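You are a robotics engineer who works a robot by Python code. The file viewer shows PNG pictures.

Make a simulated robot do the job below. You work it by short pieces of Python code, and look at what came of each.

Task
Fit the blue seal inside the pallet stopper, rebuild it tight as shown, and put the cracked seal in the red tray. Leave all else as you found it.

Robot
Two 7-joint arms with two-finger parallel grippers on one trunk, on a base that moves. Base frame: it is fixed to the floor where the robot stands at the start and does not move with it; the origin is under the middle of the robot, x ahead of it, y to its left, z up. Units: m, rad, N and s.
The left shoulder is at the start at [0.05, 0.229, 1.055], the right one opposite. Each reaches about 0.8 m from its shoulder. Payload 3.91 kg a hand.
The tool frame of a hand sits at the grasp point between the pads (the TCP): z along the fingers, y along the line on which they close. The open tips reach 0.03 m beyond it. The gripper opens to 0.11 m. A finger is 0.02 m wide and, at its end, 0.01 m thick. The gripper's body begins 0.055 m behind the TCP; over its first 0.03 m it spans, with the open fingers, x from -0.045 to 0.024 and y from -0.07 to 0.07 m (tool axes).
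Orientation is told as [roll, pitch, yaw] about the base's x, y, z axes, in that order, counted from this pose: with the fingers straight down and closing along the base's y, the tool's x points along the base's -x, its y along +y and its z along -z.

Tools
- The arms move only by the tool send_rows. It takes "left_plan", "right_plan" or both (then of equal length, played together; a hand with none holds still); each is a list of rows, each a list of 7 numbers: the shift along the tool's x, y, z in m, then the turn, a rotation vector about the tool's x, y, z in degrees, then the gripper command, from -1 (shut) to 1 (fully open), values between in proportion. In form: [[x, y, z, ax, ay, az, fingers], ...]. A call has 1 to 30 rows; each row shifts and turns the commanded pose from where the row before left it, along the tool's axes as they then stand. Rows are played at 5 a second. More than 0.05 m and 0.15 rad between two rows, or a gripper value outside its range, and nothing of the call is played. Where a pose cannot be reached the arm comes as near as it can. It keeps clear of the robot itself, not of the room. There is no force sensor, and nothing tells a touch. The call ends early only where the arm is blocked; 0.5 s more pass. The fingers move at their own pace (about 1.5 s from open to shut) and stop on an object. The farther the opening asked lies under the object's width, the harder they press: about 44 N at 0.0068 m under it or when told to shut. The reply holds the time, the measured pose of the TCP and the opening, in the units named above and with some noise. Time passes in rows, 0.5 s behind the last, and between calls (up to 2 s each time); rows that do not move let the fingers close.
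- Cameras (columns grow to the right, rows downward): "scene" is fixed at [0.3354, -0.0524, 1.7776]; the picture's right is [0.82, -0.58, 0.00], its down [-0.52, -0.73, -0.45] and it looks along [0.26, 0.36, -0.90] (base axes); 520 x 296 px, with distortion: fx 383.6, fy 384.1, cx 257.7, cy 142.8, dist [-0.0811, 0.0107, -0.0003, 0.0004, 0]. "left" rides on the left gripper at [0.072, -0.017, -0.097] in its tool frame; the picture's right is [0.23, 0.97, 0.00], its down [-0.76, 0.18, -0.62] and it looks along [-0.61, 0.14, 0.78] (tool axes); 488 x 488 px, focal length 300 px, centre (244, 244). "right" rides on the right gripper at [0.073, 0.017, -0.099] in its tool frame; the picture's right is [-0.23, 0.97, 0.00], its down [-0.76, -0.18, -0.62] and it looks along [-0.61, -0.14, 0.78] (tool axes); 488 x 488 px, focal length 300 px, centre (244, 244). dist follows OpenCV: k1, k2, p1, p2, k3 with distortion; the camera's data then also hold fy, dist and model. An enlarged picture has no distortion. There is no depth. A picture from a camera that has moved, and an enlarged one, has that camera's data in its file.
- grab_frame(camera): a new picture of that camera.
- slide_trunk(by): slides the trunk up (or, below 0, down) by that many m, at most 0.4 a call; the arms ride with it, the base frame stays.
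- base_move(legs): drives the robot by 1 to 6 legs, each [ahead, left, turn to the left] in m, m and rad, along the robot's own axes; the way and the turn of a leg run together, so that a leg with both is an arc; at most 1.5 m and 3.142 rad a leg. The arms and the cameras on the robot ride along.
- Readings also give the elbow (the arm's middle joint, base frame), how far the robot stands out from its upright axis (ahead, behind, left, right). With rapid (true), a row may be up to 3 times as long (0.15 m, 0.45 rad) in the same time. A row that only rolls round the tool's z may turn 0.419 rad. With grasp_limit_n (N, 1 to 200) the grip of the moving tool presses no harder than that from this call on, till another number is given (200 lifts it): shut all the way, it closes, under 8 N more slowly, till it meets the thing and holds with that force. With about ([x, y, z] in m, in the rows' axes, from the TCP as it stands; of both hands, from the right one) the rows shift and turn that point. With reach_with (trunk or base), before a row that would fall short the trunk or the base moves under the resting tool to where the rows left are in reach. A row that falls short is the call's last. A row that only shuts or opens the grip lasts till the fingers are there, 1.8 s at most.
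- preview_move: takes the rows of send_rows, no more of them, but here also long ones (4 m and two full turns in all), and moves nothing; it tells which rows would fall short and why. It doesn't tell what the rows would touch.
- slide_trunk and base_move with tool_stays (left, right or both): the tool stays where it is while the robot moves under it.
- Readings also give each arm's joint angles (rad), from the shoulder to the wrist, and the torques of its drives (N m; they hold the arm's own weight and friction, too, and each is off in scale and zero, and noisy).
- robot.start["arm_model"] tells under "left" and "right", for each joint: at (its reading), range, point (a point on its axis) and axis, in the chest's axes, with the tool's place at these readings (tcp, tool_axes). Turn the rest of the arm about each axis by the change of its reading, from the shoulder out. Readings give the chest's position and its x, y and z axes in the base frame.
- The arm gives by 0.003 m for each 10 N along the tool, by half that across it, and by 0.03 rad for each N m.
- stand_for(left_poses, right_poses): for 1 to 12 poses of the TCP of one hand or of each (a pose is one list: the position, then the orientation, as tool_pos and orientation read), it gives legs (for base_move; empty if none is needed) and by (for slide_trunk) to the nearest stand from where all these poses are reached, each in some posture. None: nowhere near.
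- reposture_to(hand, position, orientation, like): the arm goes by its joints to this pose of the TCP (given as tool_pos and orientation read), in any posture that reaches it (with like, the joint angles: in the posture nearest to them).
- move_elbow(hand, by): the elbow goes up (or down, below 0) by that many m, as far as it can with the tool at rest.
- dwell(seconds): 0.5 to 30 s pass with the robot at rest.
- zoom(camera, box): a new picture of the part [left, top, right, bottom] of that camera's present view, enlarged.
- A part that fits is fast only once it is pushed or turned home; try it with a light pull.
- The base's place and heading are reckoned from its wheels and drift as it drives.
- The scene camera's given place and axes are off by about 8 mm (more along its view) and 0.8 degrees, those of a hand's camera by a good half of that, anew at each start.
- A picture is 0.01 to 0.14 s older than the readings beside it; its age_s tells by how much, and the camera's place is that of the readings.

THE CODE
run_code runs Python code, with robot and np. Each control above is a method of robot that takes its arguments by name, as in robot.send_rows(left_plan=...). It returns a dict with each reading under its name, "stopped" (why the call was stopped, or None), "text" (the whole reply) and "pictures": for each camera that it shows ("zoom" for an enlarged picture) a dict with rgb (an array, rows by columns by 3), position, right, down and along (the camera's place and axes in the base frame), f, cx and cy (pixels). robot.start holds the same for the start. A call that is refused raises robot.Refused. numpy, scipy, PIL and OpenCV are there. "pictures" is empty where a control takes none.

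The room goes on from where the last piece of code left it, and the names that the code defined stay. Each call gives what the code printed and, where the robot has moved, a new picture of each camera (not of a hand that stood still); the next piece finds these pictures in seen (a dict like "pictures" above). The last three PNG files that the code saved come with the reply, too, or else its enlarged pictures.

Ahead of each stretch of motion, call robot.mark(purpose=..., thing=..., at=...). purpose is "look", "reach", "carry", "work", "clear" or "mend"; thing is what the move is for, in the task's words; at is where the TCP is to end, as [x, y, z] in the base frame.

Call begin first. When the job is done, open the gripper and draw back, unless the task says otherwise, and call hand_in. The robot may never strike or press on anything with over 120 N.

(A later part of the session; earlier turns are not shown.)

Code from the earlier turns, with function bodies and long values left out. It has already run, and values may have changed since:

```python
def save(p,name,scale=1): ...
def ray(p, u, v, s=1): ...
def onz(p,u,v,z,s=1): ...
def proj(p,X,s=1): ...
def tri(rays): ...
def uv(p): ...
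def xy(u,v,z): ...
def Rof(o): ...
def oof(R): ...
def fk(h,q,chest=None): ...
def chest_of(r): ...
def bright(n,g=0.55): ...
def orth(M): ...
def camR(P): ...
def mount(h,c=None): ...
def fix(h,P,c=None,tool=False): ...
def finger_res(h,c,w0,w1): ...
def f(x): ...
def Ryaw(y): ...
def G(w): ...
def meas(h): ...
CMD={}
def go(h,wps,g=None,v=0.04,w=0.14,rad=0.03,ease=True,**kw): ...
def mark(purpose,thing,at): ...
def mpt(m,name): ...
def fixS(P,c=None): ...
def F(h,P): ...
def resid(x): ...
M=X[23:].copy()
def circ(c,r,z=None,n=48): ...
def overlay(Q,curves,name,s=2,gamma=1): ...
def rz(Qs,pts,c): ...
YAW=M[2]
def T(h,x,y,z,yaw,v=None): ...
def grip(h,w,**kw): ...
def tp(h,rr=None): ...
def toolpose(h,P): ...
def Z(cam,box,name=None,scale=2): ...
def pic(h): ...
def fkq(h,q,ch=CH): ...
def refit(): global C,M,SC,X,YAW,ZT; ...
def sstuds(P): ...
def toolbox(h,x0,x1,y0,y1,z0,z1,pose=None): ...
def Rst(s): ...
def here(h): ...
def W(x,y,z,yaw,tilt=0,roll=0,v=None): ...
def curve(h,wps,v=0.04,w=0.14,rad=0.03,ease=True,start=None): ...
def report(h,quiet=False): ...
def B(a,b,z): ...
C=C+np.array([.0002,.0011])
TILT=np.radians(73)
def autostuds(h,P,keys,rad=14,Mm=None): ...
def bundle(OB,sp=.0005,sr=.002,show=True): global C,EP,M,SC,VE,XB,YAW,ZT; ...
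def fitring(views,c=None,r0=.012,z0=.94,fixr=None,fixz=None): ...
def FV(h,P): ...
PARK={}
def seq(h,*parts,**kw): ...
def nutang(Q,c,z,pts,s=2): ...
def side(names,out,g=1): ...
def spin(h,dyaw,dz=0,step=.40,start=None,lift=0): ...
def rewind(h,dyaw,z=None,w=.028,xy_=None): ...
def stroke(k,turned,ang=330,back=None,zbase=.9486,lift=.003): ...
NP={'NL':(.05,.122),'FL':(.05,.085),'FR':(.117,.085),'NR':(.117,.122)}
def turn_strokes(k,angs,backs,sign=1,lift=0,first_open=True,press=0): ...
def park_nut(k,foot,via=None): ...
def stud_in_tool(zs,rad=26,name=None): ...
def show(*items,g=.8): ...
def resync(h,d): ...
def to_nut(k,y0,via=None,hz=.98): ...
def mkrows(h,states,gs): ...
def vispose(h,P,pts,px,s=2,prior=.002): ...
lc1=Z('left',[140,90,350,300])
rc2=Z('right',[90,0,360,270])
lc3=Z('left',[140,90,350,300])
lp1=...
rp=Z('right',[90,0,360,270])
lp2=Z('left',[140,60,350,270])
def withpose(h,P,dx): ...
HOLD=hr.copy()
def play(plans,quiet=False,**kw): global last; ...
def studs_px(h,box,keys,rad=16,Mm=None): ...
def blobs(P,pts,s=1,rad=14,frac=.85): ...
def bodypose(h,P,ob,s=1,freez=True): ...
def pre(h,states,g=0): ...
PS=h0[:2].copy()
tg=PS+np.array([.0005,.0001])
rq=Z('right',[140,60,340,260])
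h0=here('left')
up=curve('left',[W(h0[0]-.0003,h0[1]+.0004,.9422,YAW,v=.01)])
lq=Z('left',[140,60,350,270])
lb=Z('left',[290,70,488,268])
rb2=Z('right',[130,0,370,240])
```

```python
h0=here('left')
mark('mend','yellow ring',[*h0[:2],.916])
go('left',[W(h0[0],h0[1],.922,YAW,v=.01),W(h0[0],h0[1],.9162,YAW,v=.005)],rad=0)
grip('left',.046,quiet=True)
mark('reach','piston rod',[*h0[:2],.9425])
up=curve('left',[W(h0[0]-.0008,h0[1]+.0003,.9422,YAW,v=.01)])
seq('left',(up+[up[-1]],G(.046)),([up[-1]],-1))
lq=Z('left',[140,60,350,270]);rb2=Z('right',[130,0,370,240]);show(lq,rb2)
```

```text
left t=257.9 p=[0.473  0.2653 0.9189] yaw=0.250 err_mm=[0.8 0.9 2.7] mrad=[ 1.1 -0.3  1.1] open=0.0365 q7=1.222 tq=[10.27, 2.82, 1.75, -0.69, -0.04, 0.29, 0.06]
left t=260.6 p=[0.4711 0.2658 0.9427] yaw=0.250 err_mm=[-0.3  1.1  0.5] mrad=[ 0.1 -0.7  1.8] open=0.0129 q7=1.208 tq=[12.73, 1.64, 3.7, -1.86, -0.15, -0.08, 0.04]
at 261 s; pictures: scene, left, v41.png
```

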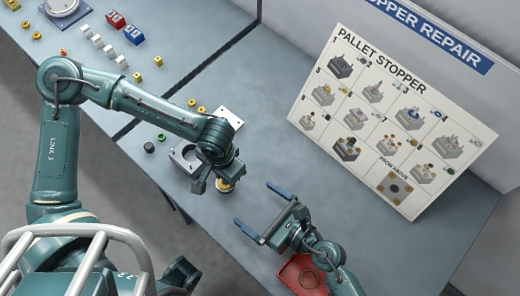

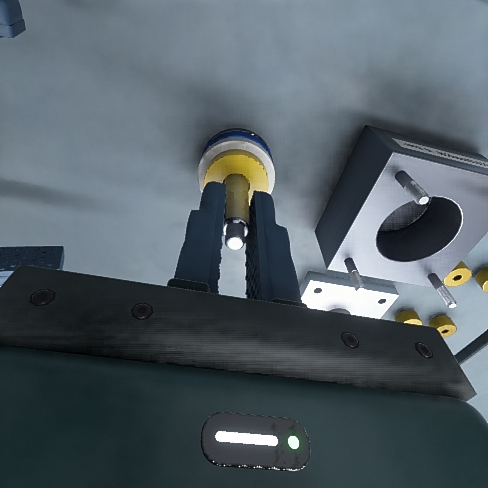

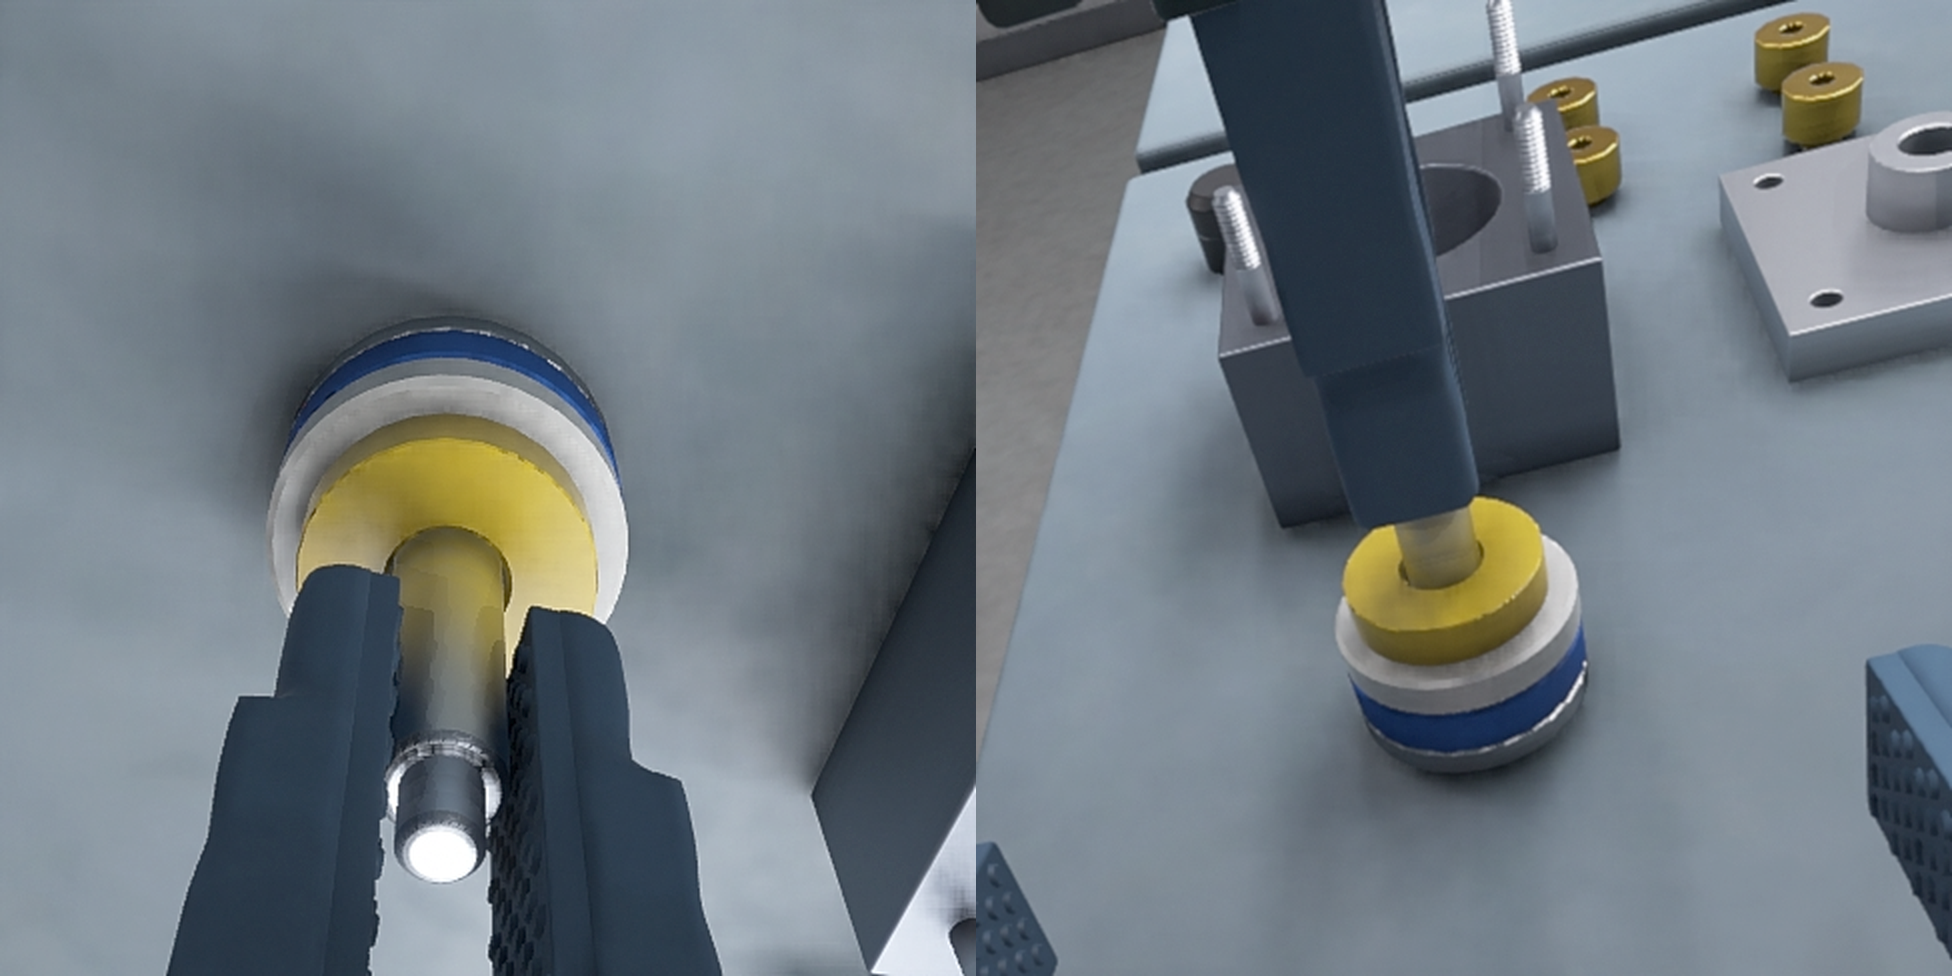

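```python
pv,dxr,res_=vispose('right',rb2,[mpt(M,k) for k in('btop NR','btop FR','base NR','base FR','stud NR','stud FR')],[(243,356),(627,259),(306,527),(644,448),(251,192),(553,107)])
print('right: vis',pv,'fk',tp('right')[0],'cmd',here('right')[:3],dxr*1e3,res_.round(1))
dR=here('right')[:3]-pv;print(dR*1e3)
hold=HOLD.copy();hold[:2]+=dR[:2]*.7+np.array([0,.0006]);hold[2]=.8928+np.clip(dR[2],-.0005,.0015)
h0=here('left');CB=C+np.array([.0005,-.0008])
sl=curve('left',[W(*h0[:2],1.02,YAW,v=.018),W(*CB,1.022,YAW,v=.03)],rad=.012)
hr=here('right')
sr=[hr]*6+curve('right',[W(*B(0,-.085,.903),hold[3],TILT,v=.035),(hold,.016)],rad=.02)
print(len(sl),len(sr))
gr=[G(.105)]*(len(sr)-1)+[G(.098)]
pv=robot.preview_move(left_plan=mkrows('left',sl+[sl[-1]]*(len(sr)-len(sl)),-1),right_plan=mkrows('right',sr,gr))['text'];print(pv)
if 'every row' in pv:
    mark('carry','piston',sl[-1])
    play({'left':(sl,None),'right':(sr+[sr[-1]]*2,gr+[G(.098),-1])})
    rq=Z('right',[90,0,360,270]);lq=Z('left',[140,60,350,270]);show(rq,lq)
```

```text
right: vis [0.4984 0.1507 0.9302] fk [0.4988 0.1507 0.929 ] cmd [0.4995 0.1504 0.93  ] [-0.4062  0.0059  1.2395  0.7876 -1.7535  2.8441] [ 1.3  1.5 -0.3  0.8  0.8 -0.1  1.  -0.4 -1.  -1.4 -1.5 -0.4]
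[ 1.1109 -0.2799 -0.1994]
9 14
every row is in reach
left t=264.8 p=[0.4434 0.3748 1.0211] yaw=0.250 err_mm=[ 0.8  0.4 -0.9] mrad=[2.7 0.7 0.6] open=0.0129 q7=0.937 tq=[11.91, 5.6, 4.05, -2.02, 0.01, -0.01, 0.02]
right t=264.8 p=[0.4551 0.3295 0.8928] yaw=-1.319 err_mm=[0.4 1.3 0.2] mrad=[ 1.3 -2.  -0.4] open=0.0838 q7=-1.101 tq=[14.54, -0.94, 5.86, 0.77, 0.13, -0.55, 0.24]
at 265 s; pictures: scene, right, left, v42.png
```

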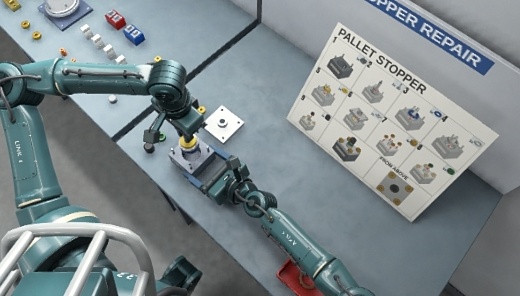

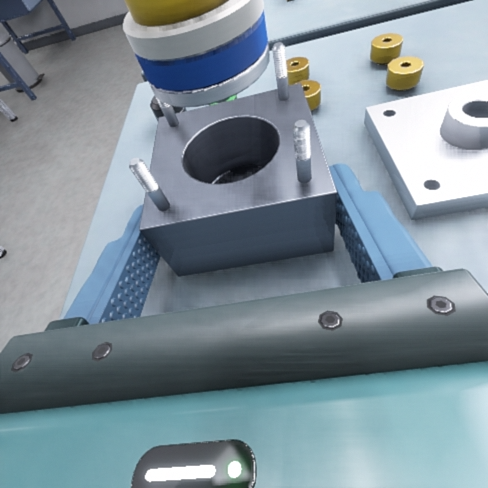

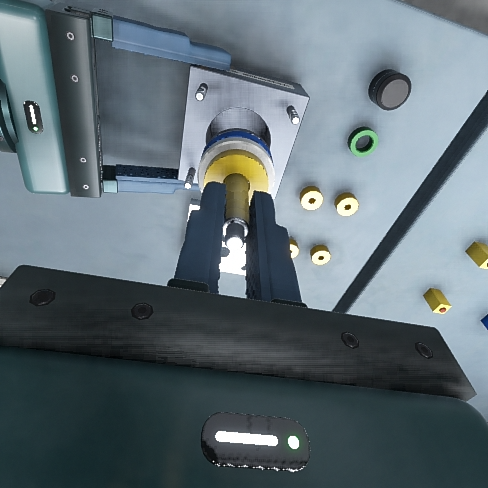

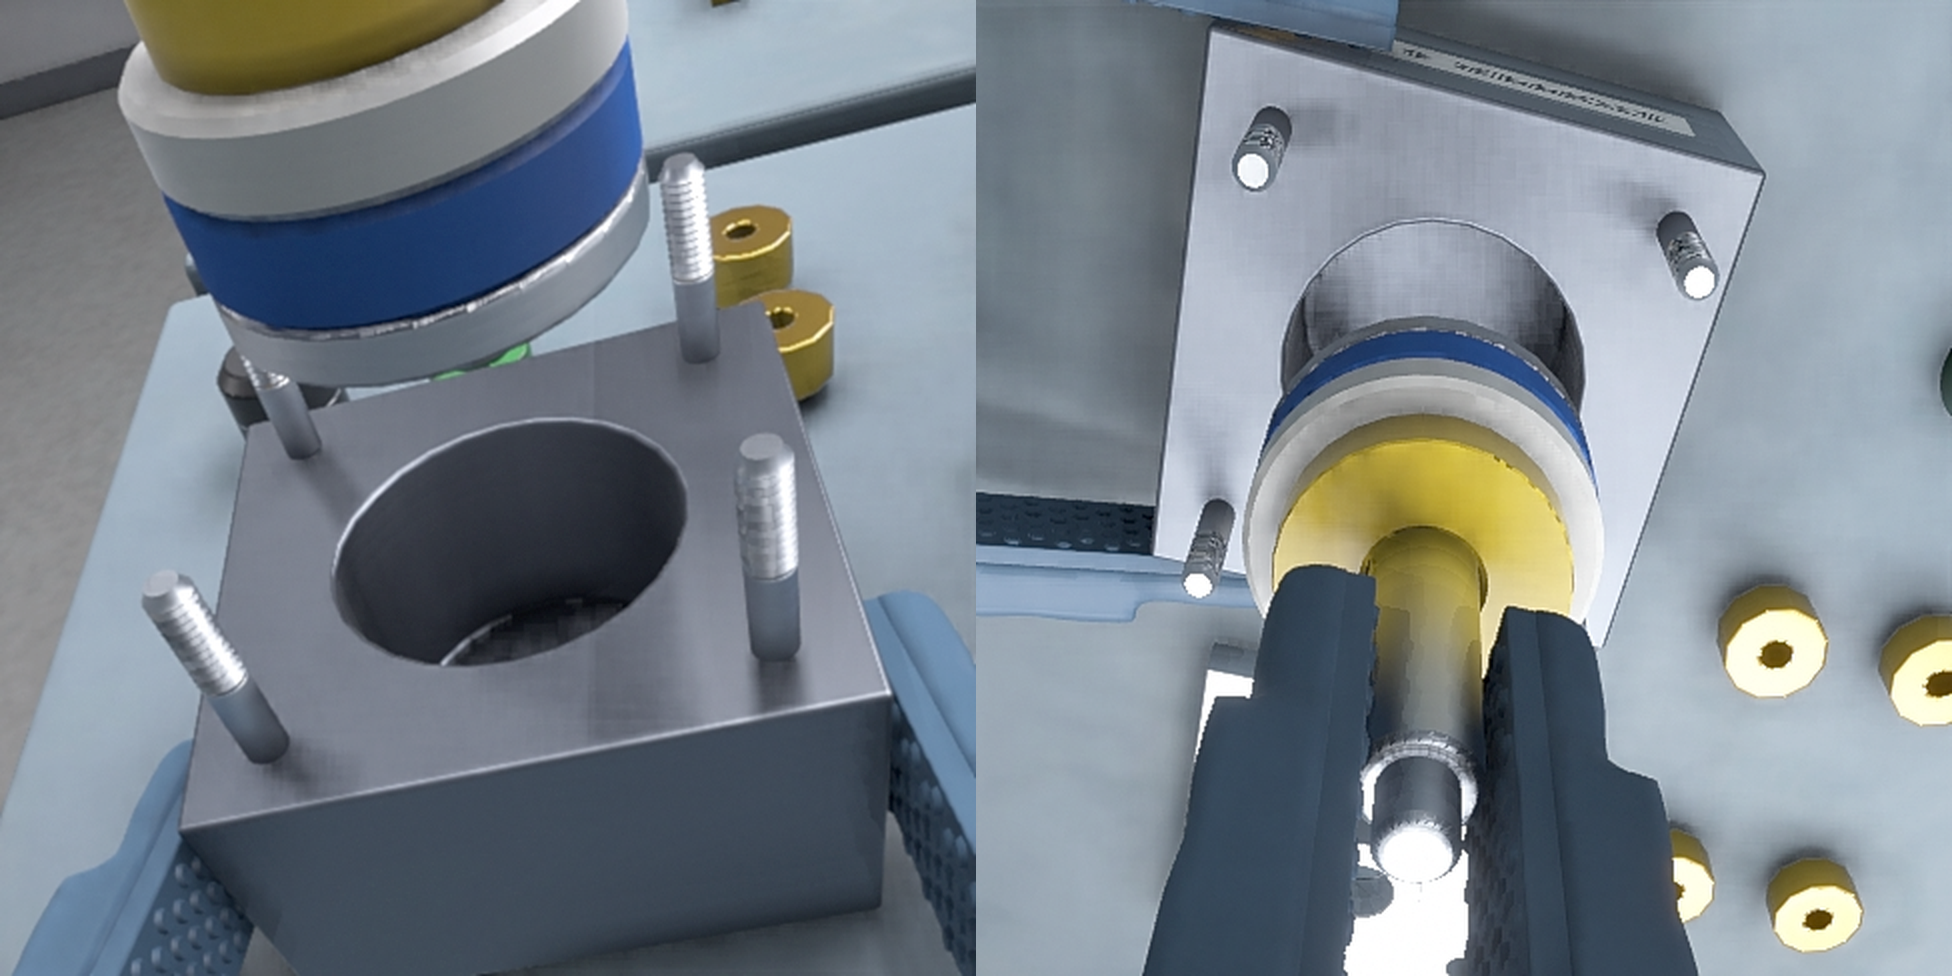

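```python
def vis(h,P,ob,s=2): return vispose(h,P,[mpt(M,k) if isinstance(k,str) else np.array(k) for k in ob],list(ob.values()),s)
print('old R',vis('right',rp,{'stud FL':(677,147),'stud FR':(760,428),'stud NR':(156,571),'btop NR':(175,821),'btop FR':(890,679),'base FR':(881,894)}))
print('new R',vis('right',rq,{'stud FL':(682,160),'stud FR':(764,446),'stud NR':(161,583),'btop NR':(180,831),'btop FR':(890,692),'base FR':(881,906)}))
pl,dxl,res_=vis('left',lq,{'stud NR':(277,171),'stud NL':(723,282),'stud FR':(221,584),'btop NR':(235,27),'btop NL':(789,174)});print(pl,dxl*1e3,res_.round(1),C,here('left'))
```

```text
old R (array([0.4542, 0.3278, 0.8927]), array([ 0.0001, -0.0003,  0.002 ,  0.0007, -0.0009,  0.0027]), array([-0.8239, -0.747 , -1.0319, -0.7127,  0.2354, -1.4865,  1.5053,  1.3279,  0.3336,  1.5858, -0.1181,  0.2239]))
new R (array([0.4541, 0.3285, 0.8939]), array([-0.001 , -0.001 ,  0.001 ,  0.0001, -0.0009,  0.0043]), array([-1.097 , -0.1647, -1.4532, -1.2827,  0.6786, -1.3118,  0.6821,  0.9187,  1.2029,  2.6193, -0.0088, -0.6141]))
[0.4427 0.3747 1.0223] [-0.7453 -0.0984  1.2409 -0.7574 -0.0107  3.1553] [ 0.5 -0.2  0.2  0.4  0.7  0.4 -0.9 -0.4 -0.4 -0.1] [0.4421 0.3752] [0.4426 0.3744 1.022  0.2503 0.     0.    ]
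at 265 s; pictures: none, as the robot has not moved
```

```python
CMD['left']['s'][:3]=[.4427,.3747,1.0222];CP=np.array([.4419,.3753])
mark('work','piston',[*CP,.9885])
go('left',[W(*CP,1.01,YAW,v=.012),W(*CP,.9885,YAW,v=.010)],rad=0)
rq=Z('right',[130,60,330,260]);lq=Z('left',[140,60,350,270]);show(rq,lq)
ob=autostuds('left',lq,['NR','NL','FR'],16);print(ob);pl,dxl,res_=vis('left',lq,ob,1);print(pl,dxl*1e3,res_.round(1))
```

```text
left t=266.3 p=[0.4416 0.3762 0.9872] yaw=0.250 err_mm=[-0.3  0.9 -1.3] mrad=[1.2 0.8 2.5] open=0.0129 q7=0.953 tq=[11.32, 6.26, 4.14, -2.08, 0.13, -0.16, -0.02]
{'stud NR': (np.float64(115.43951612903226), np.float64(126.95564516129032)), 'stud NL': (np.float64(374.45022624434387), np.float64(189.33257918552036)), 'stud FR': (np.float64(88.53355704697987), np.float64(353.4261744966443))}
[0.441  0.3758 0.9882] [-0.6369 -0.4245  0.979  -0.0546 -0.027   0.4793] [-0.1 -0.1  0.1 -0.1 -0.1  0.2]
at 266 s; pictures: scene, left, v43.png
```

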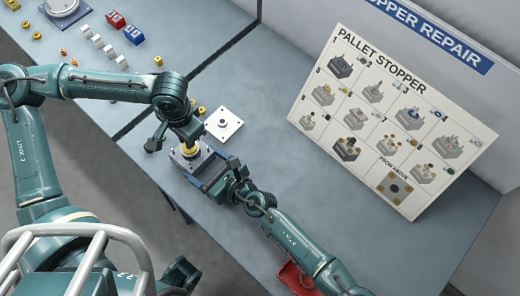

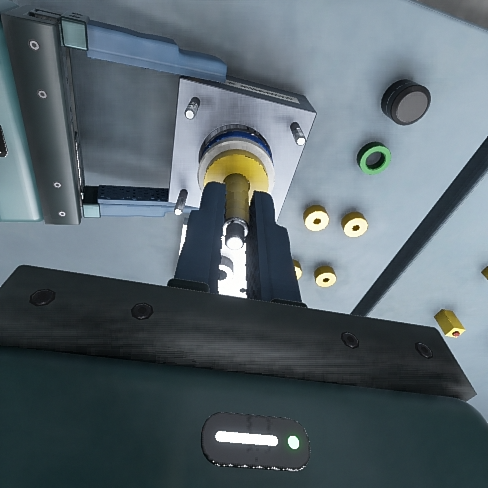

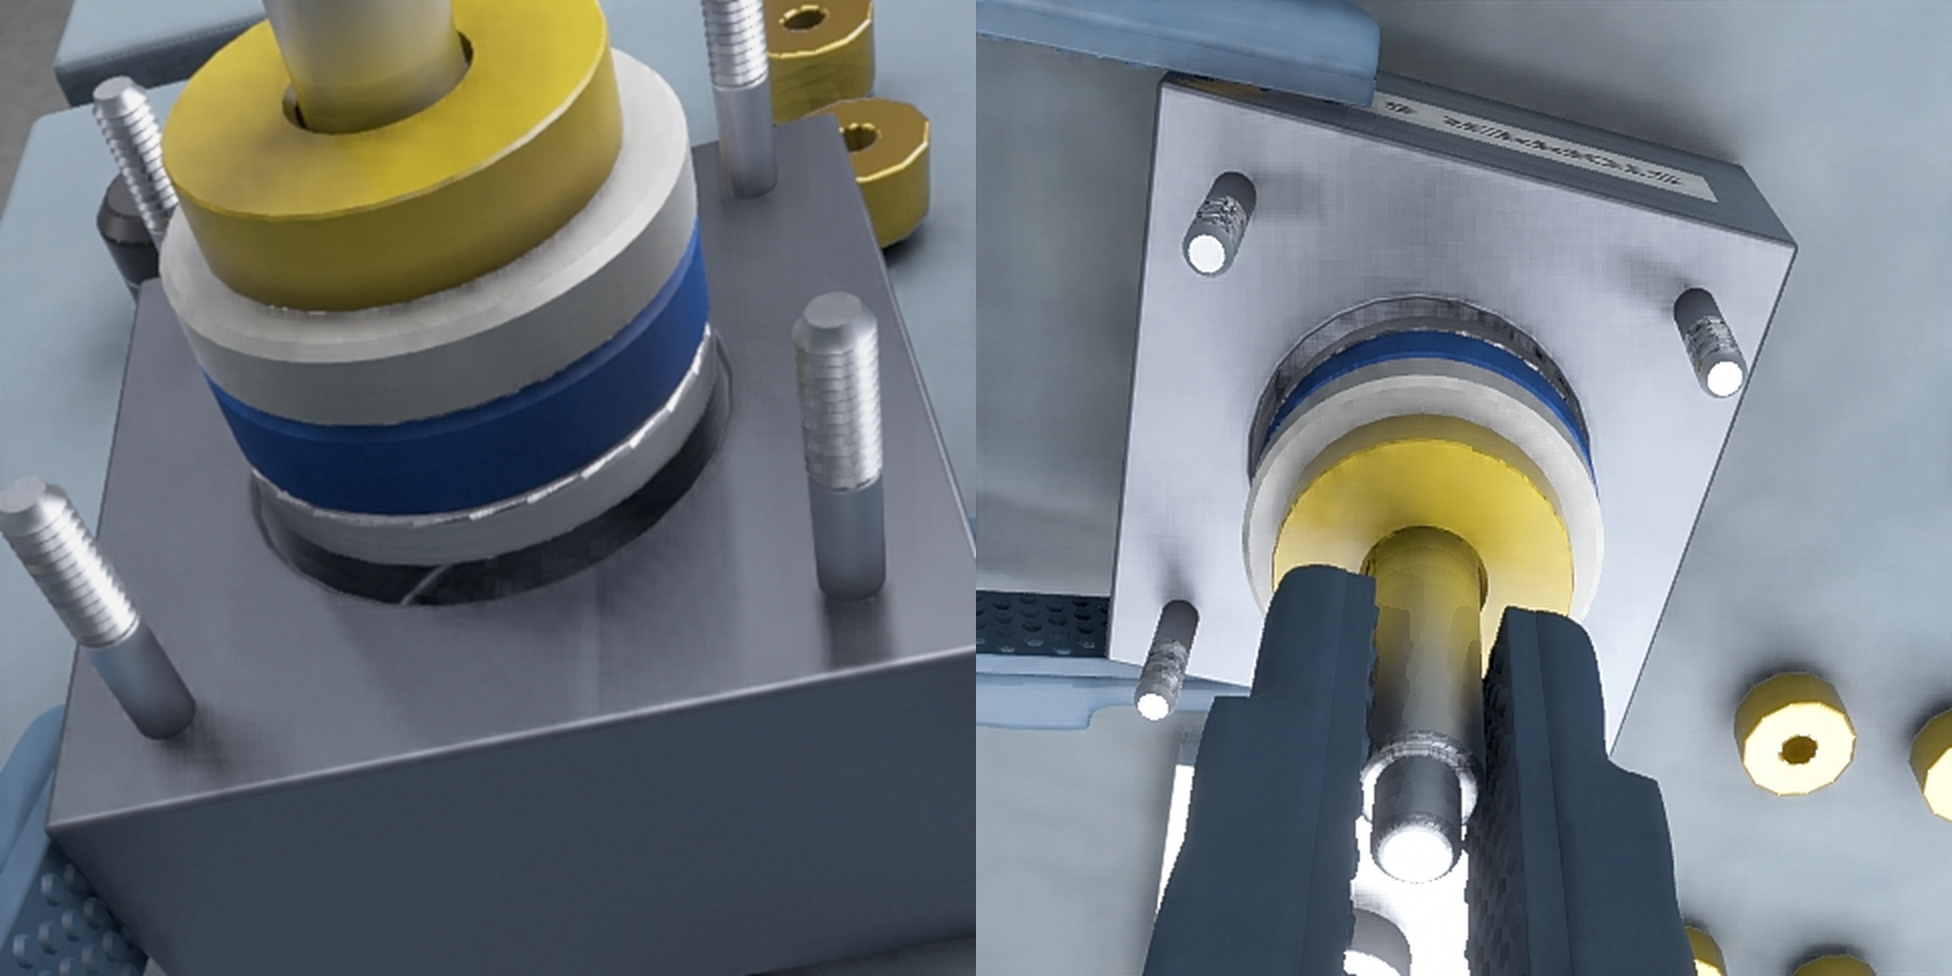

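```python
CMD['left']['s'][:2]+=[-.0007,.0007]
go('left',[W(*CP,.987,YAW,v=.002),W(*CP,.974,YAW,v=.003)],rad=0)
rq=Z('right',[130,60,330,260]);lq=Z('left',[140,60,350,270]);show(rq,lq)
```

```text
left t=268.0 p=[0.4421 0.375  0.9726] yaw=0.250 err_mm=[ 0.2 -0.3 -1.4] mrad=[2.3 1.4 1.5] open=0.0129 q7=0.962 tq=[11.69, 4.95, 3.98, -1.27, -0.03, 0.01, -0.02]
at 268 s; pictures: scene, left, v44.png
```

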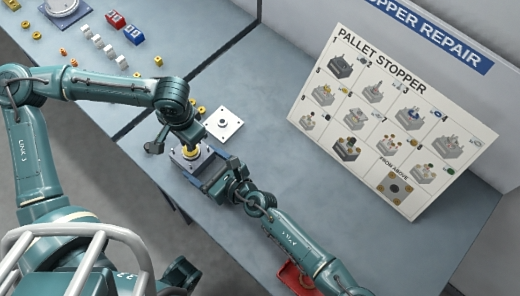

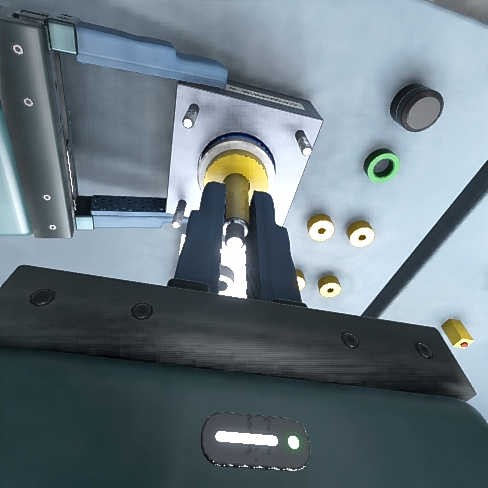

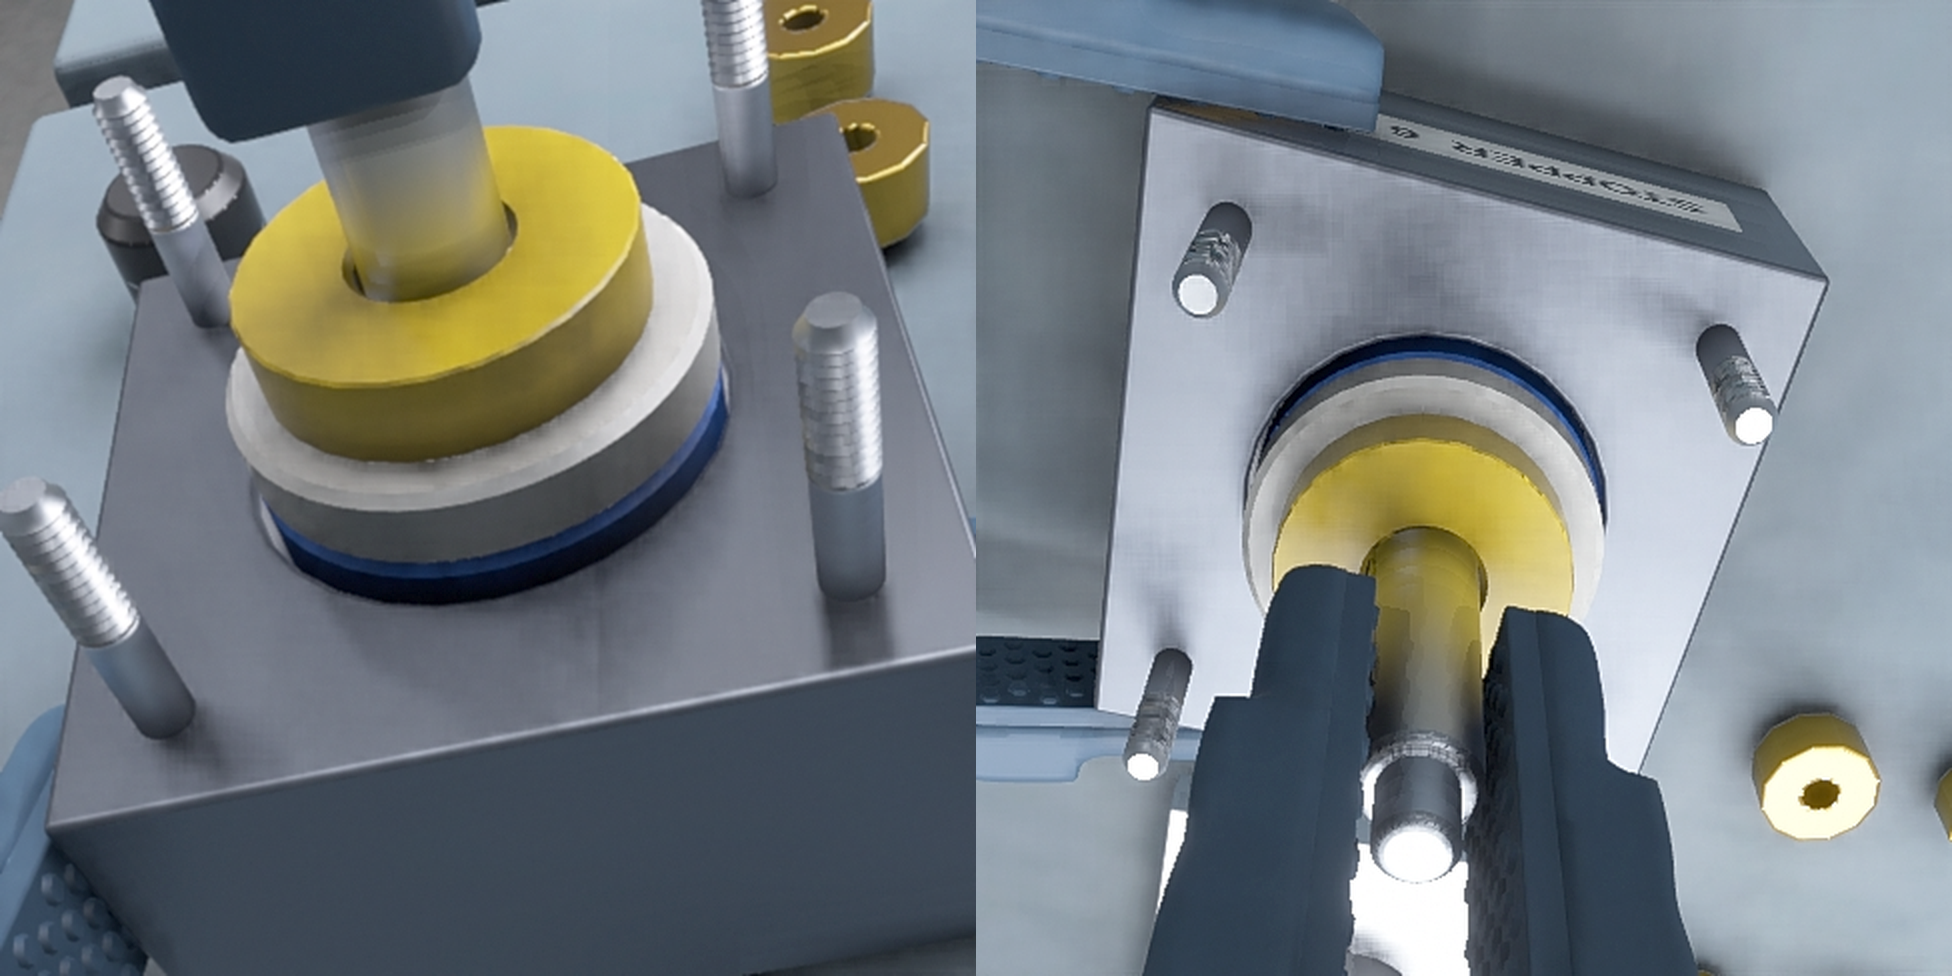

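```python
mark('work','piston',[*CP,.951])
go('left',[W(*CP,.9508,YAW,v=.004)],rad=0)
rq=Z('right',[90,0,360,270]);lq=Z('left',[140,90,350,300]);show(rq,lq);show(rc2,lp1)
ob=autostuds('left',lq,['NR','NL'],16);print(ob);pl,dxl,res_=vis('left',lq,ob,1);print(pl,dxl*1e3,res_.round(1))
```

```text
left t=269.7 p=[0.4429 0.3752 0.9512] yaw=0.250 err_mm=[ 1.  -0.1  0.4] mrad=[ 0.4 -0.4  0.8] open=0.0129 q7=0.962 tq=[10.67, 6.2, 3.33, -1.29, 0.14, 0.06, 0.04]
{'stud NL': (np.float64(407.6898305084746), np.float64(181.04237288135593))}
[0.4422 0.3759 0.9513] [-0.7526  0.6631  0.082   0.0161  0.0193 -0.0543] [ 0.1 -0. ]
at 270 s; pictures: scene, left, v45.png, v46.png
```

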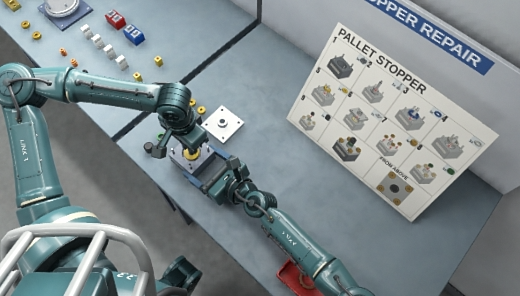

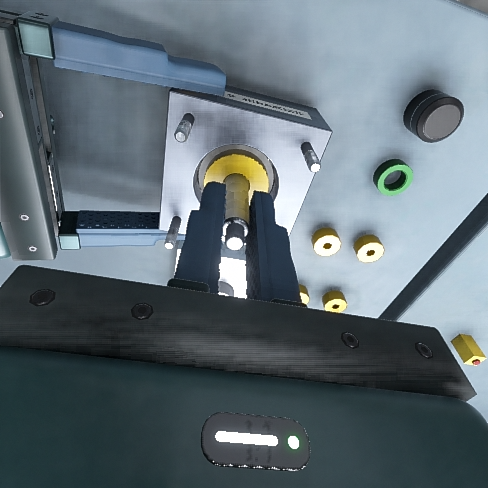

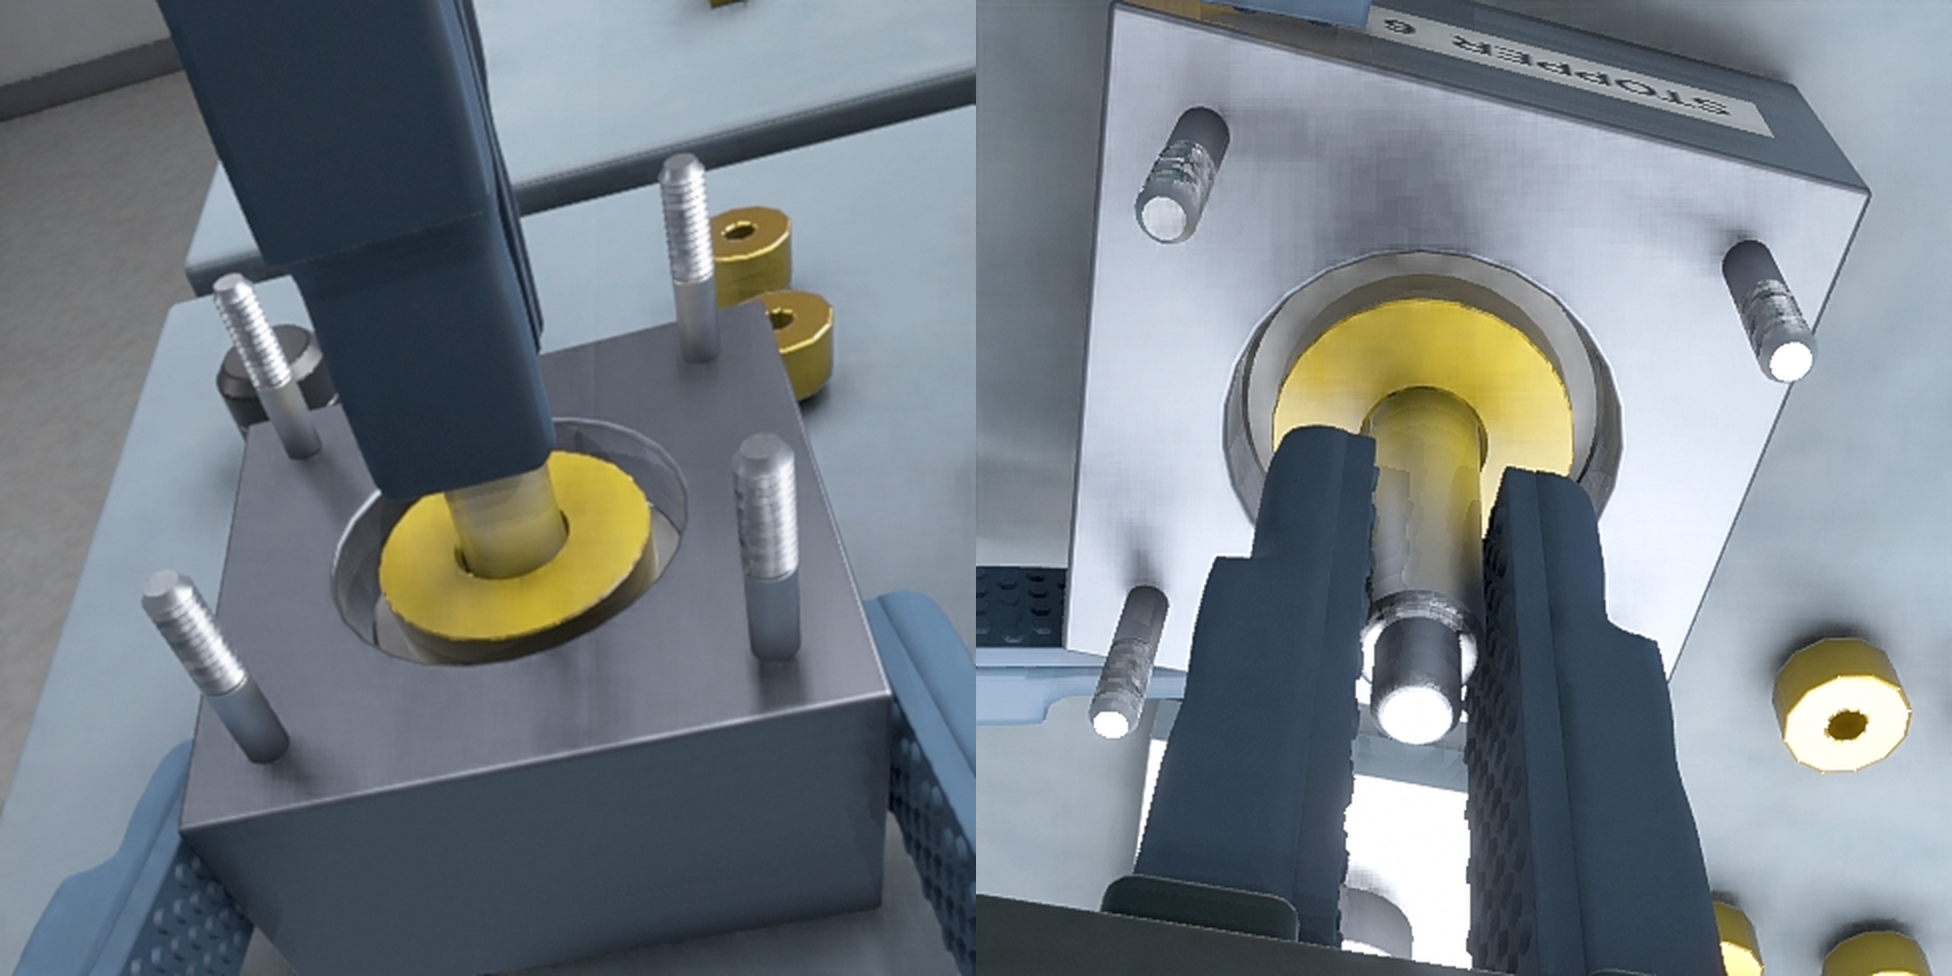

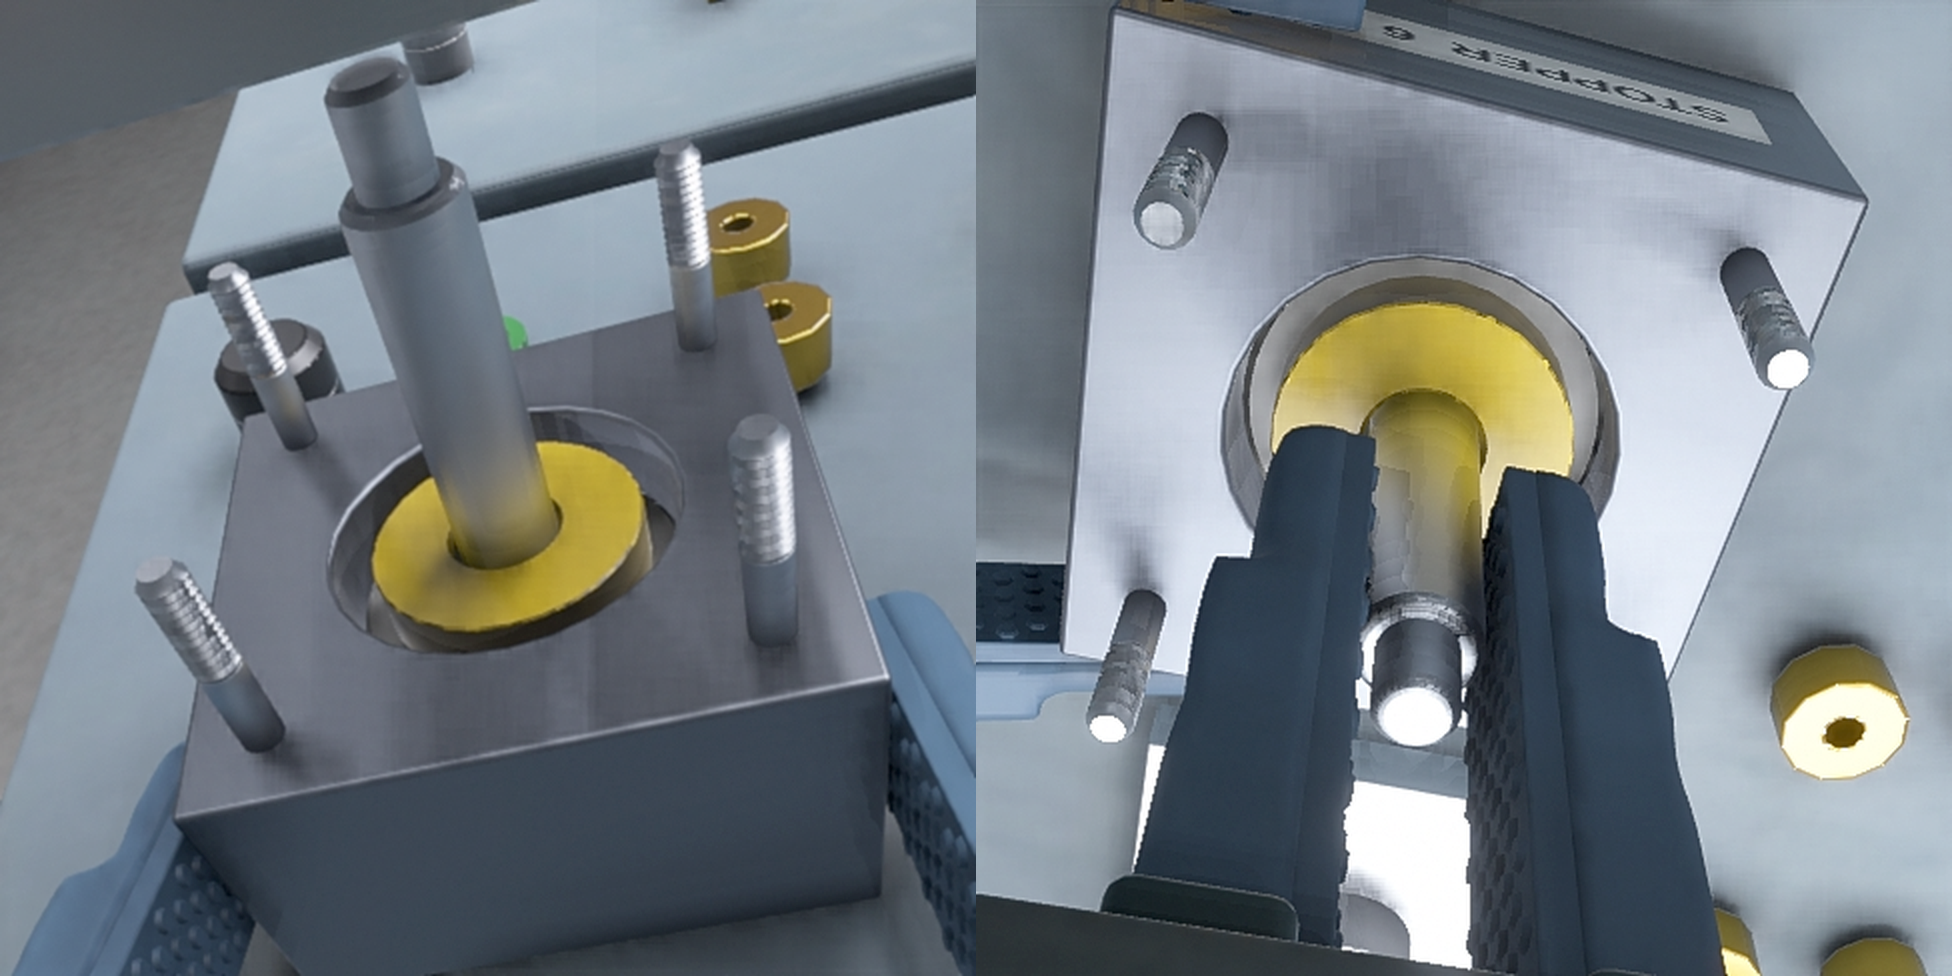

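```python
import inspect
print(here('left'), here('right'))
print(PARK)
print(NP)
```

```text
[0.4419 0.3753 0.9508 0.2503 0.     0.    ] [ 0.4546  0.3282  0.8926 -1.3194  1.2741  0.    ]
{'cap': {'cmd': array([0.3615, 0.4677, 0.8921, 0.2521, 0.    , 0.    ]), 'act': array([0.362 , 0.4672, 0.8917])}, 'green': {'cmd': array([0.4031, 0.4784, 0.8947, 0.2521, 0.    , 0.    ]), 'act': array([0.403 , 0.479 , 0.8937])}, 'NL': {'cmd': array([0.4603, 0.5058, 0.8951, 2.0846, 0.    , 0.    ]), 'act': array([0.4596, 0.5046, 0.897 ]), 'foot': np.float64(0.03399132231795332)}, 'FL': {'cmd': array([0.4695, 0.4699, 0.8939, 2.0829, 0.    , 0.    ]), 'act': array([0.4701, 0.4705, 0.8969]), 'foot': np.float64(0.035314602321540156)}, 'FR': {'cmd': array([0.5344, 0.4865, 0.8909, 2.0829, 0.    , 0.    ]), 'act': array([0.5347, 0.4858, 0.8956]), 'foot': 0.035}, 'NR': {'cmd': array([0.5252, 0.5224, 0.895 , 1.5593, 0.    , 0.    ]), 'act': array([0.5262, 0.5229, 0.8955]), 'foot': 0.0345}, 'cover': {'cmd': array([0.5607, 0.4158, 0.9066, 0.2503, 0.    , 0.    ]), 'act': array([0.5599, 0.4162, 0.9049])}, 'yellow': {'cmd': array([0.523 , 0.3009, 0.8922, 0.2503, 0.    , 0.    ]), 'act': array([0.5231, 0.3023, 0.8931])}}
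{'NL': (0.05, 0.122), 'FL': (0.05, 0.085), 'FR': (0.117, 0.085), 'NR': (0.117, 0.122)}
at 270 s; pictures: none, as the robot has not moved
```

```python
a=robot.grab_frame(camera='left')['pictures']['left']; b=robot.grab_frame(camera='right')['pictures']['right']
show(a,b)
s=Z('scene',[170,20,400,150]); show(s)
show(lc1,lc3)
```

```text
at 270 s; pictures: v47.png, v48.png, v49.png
```

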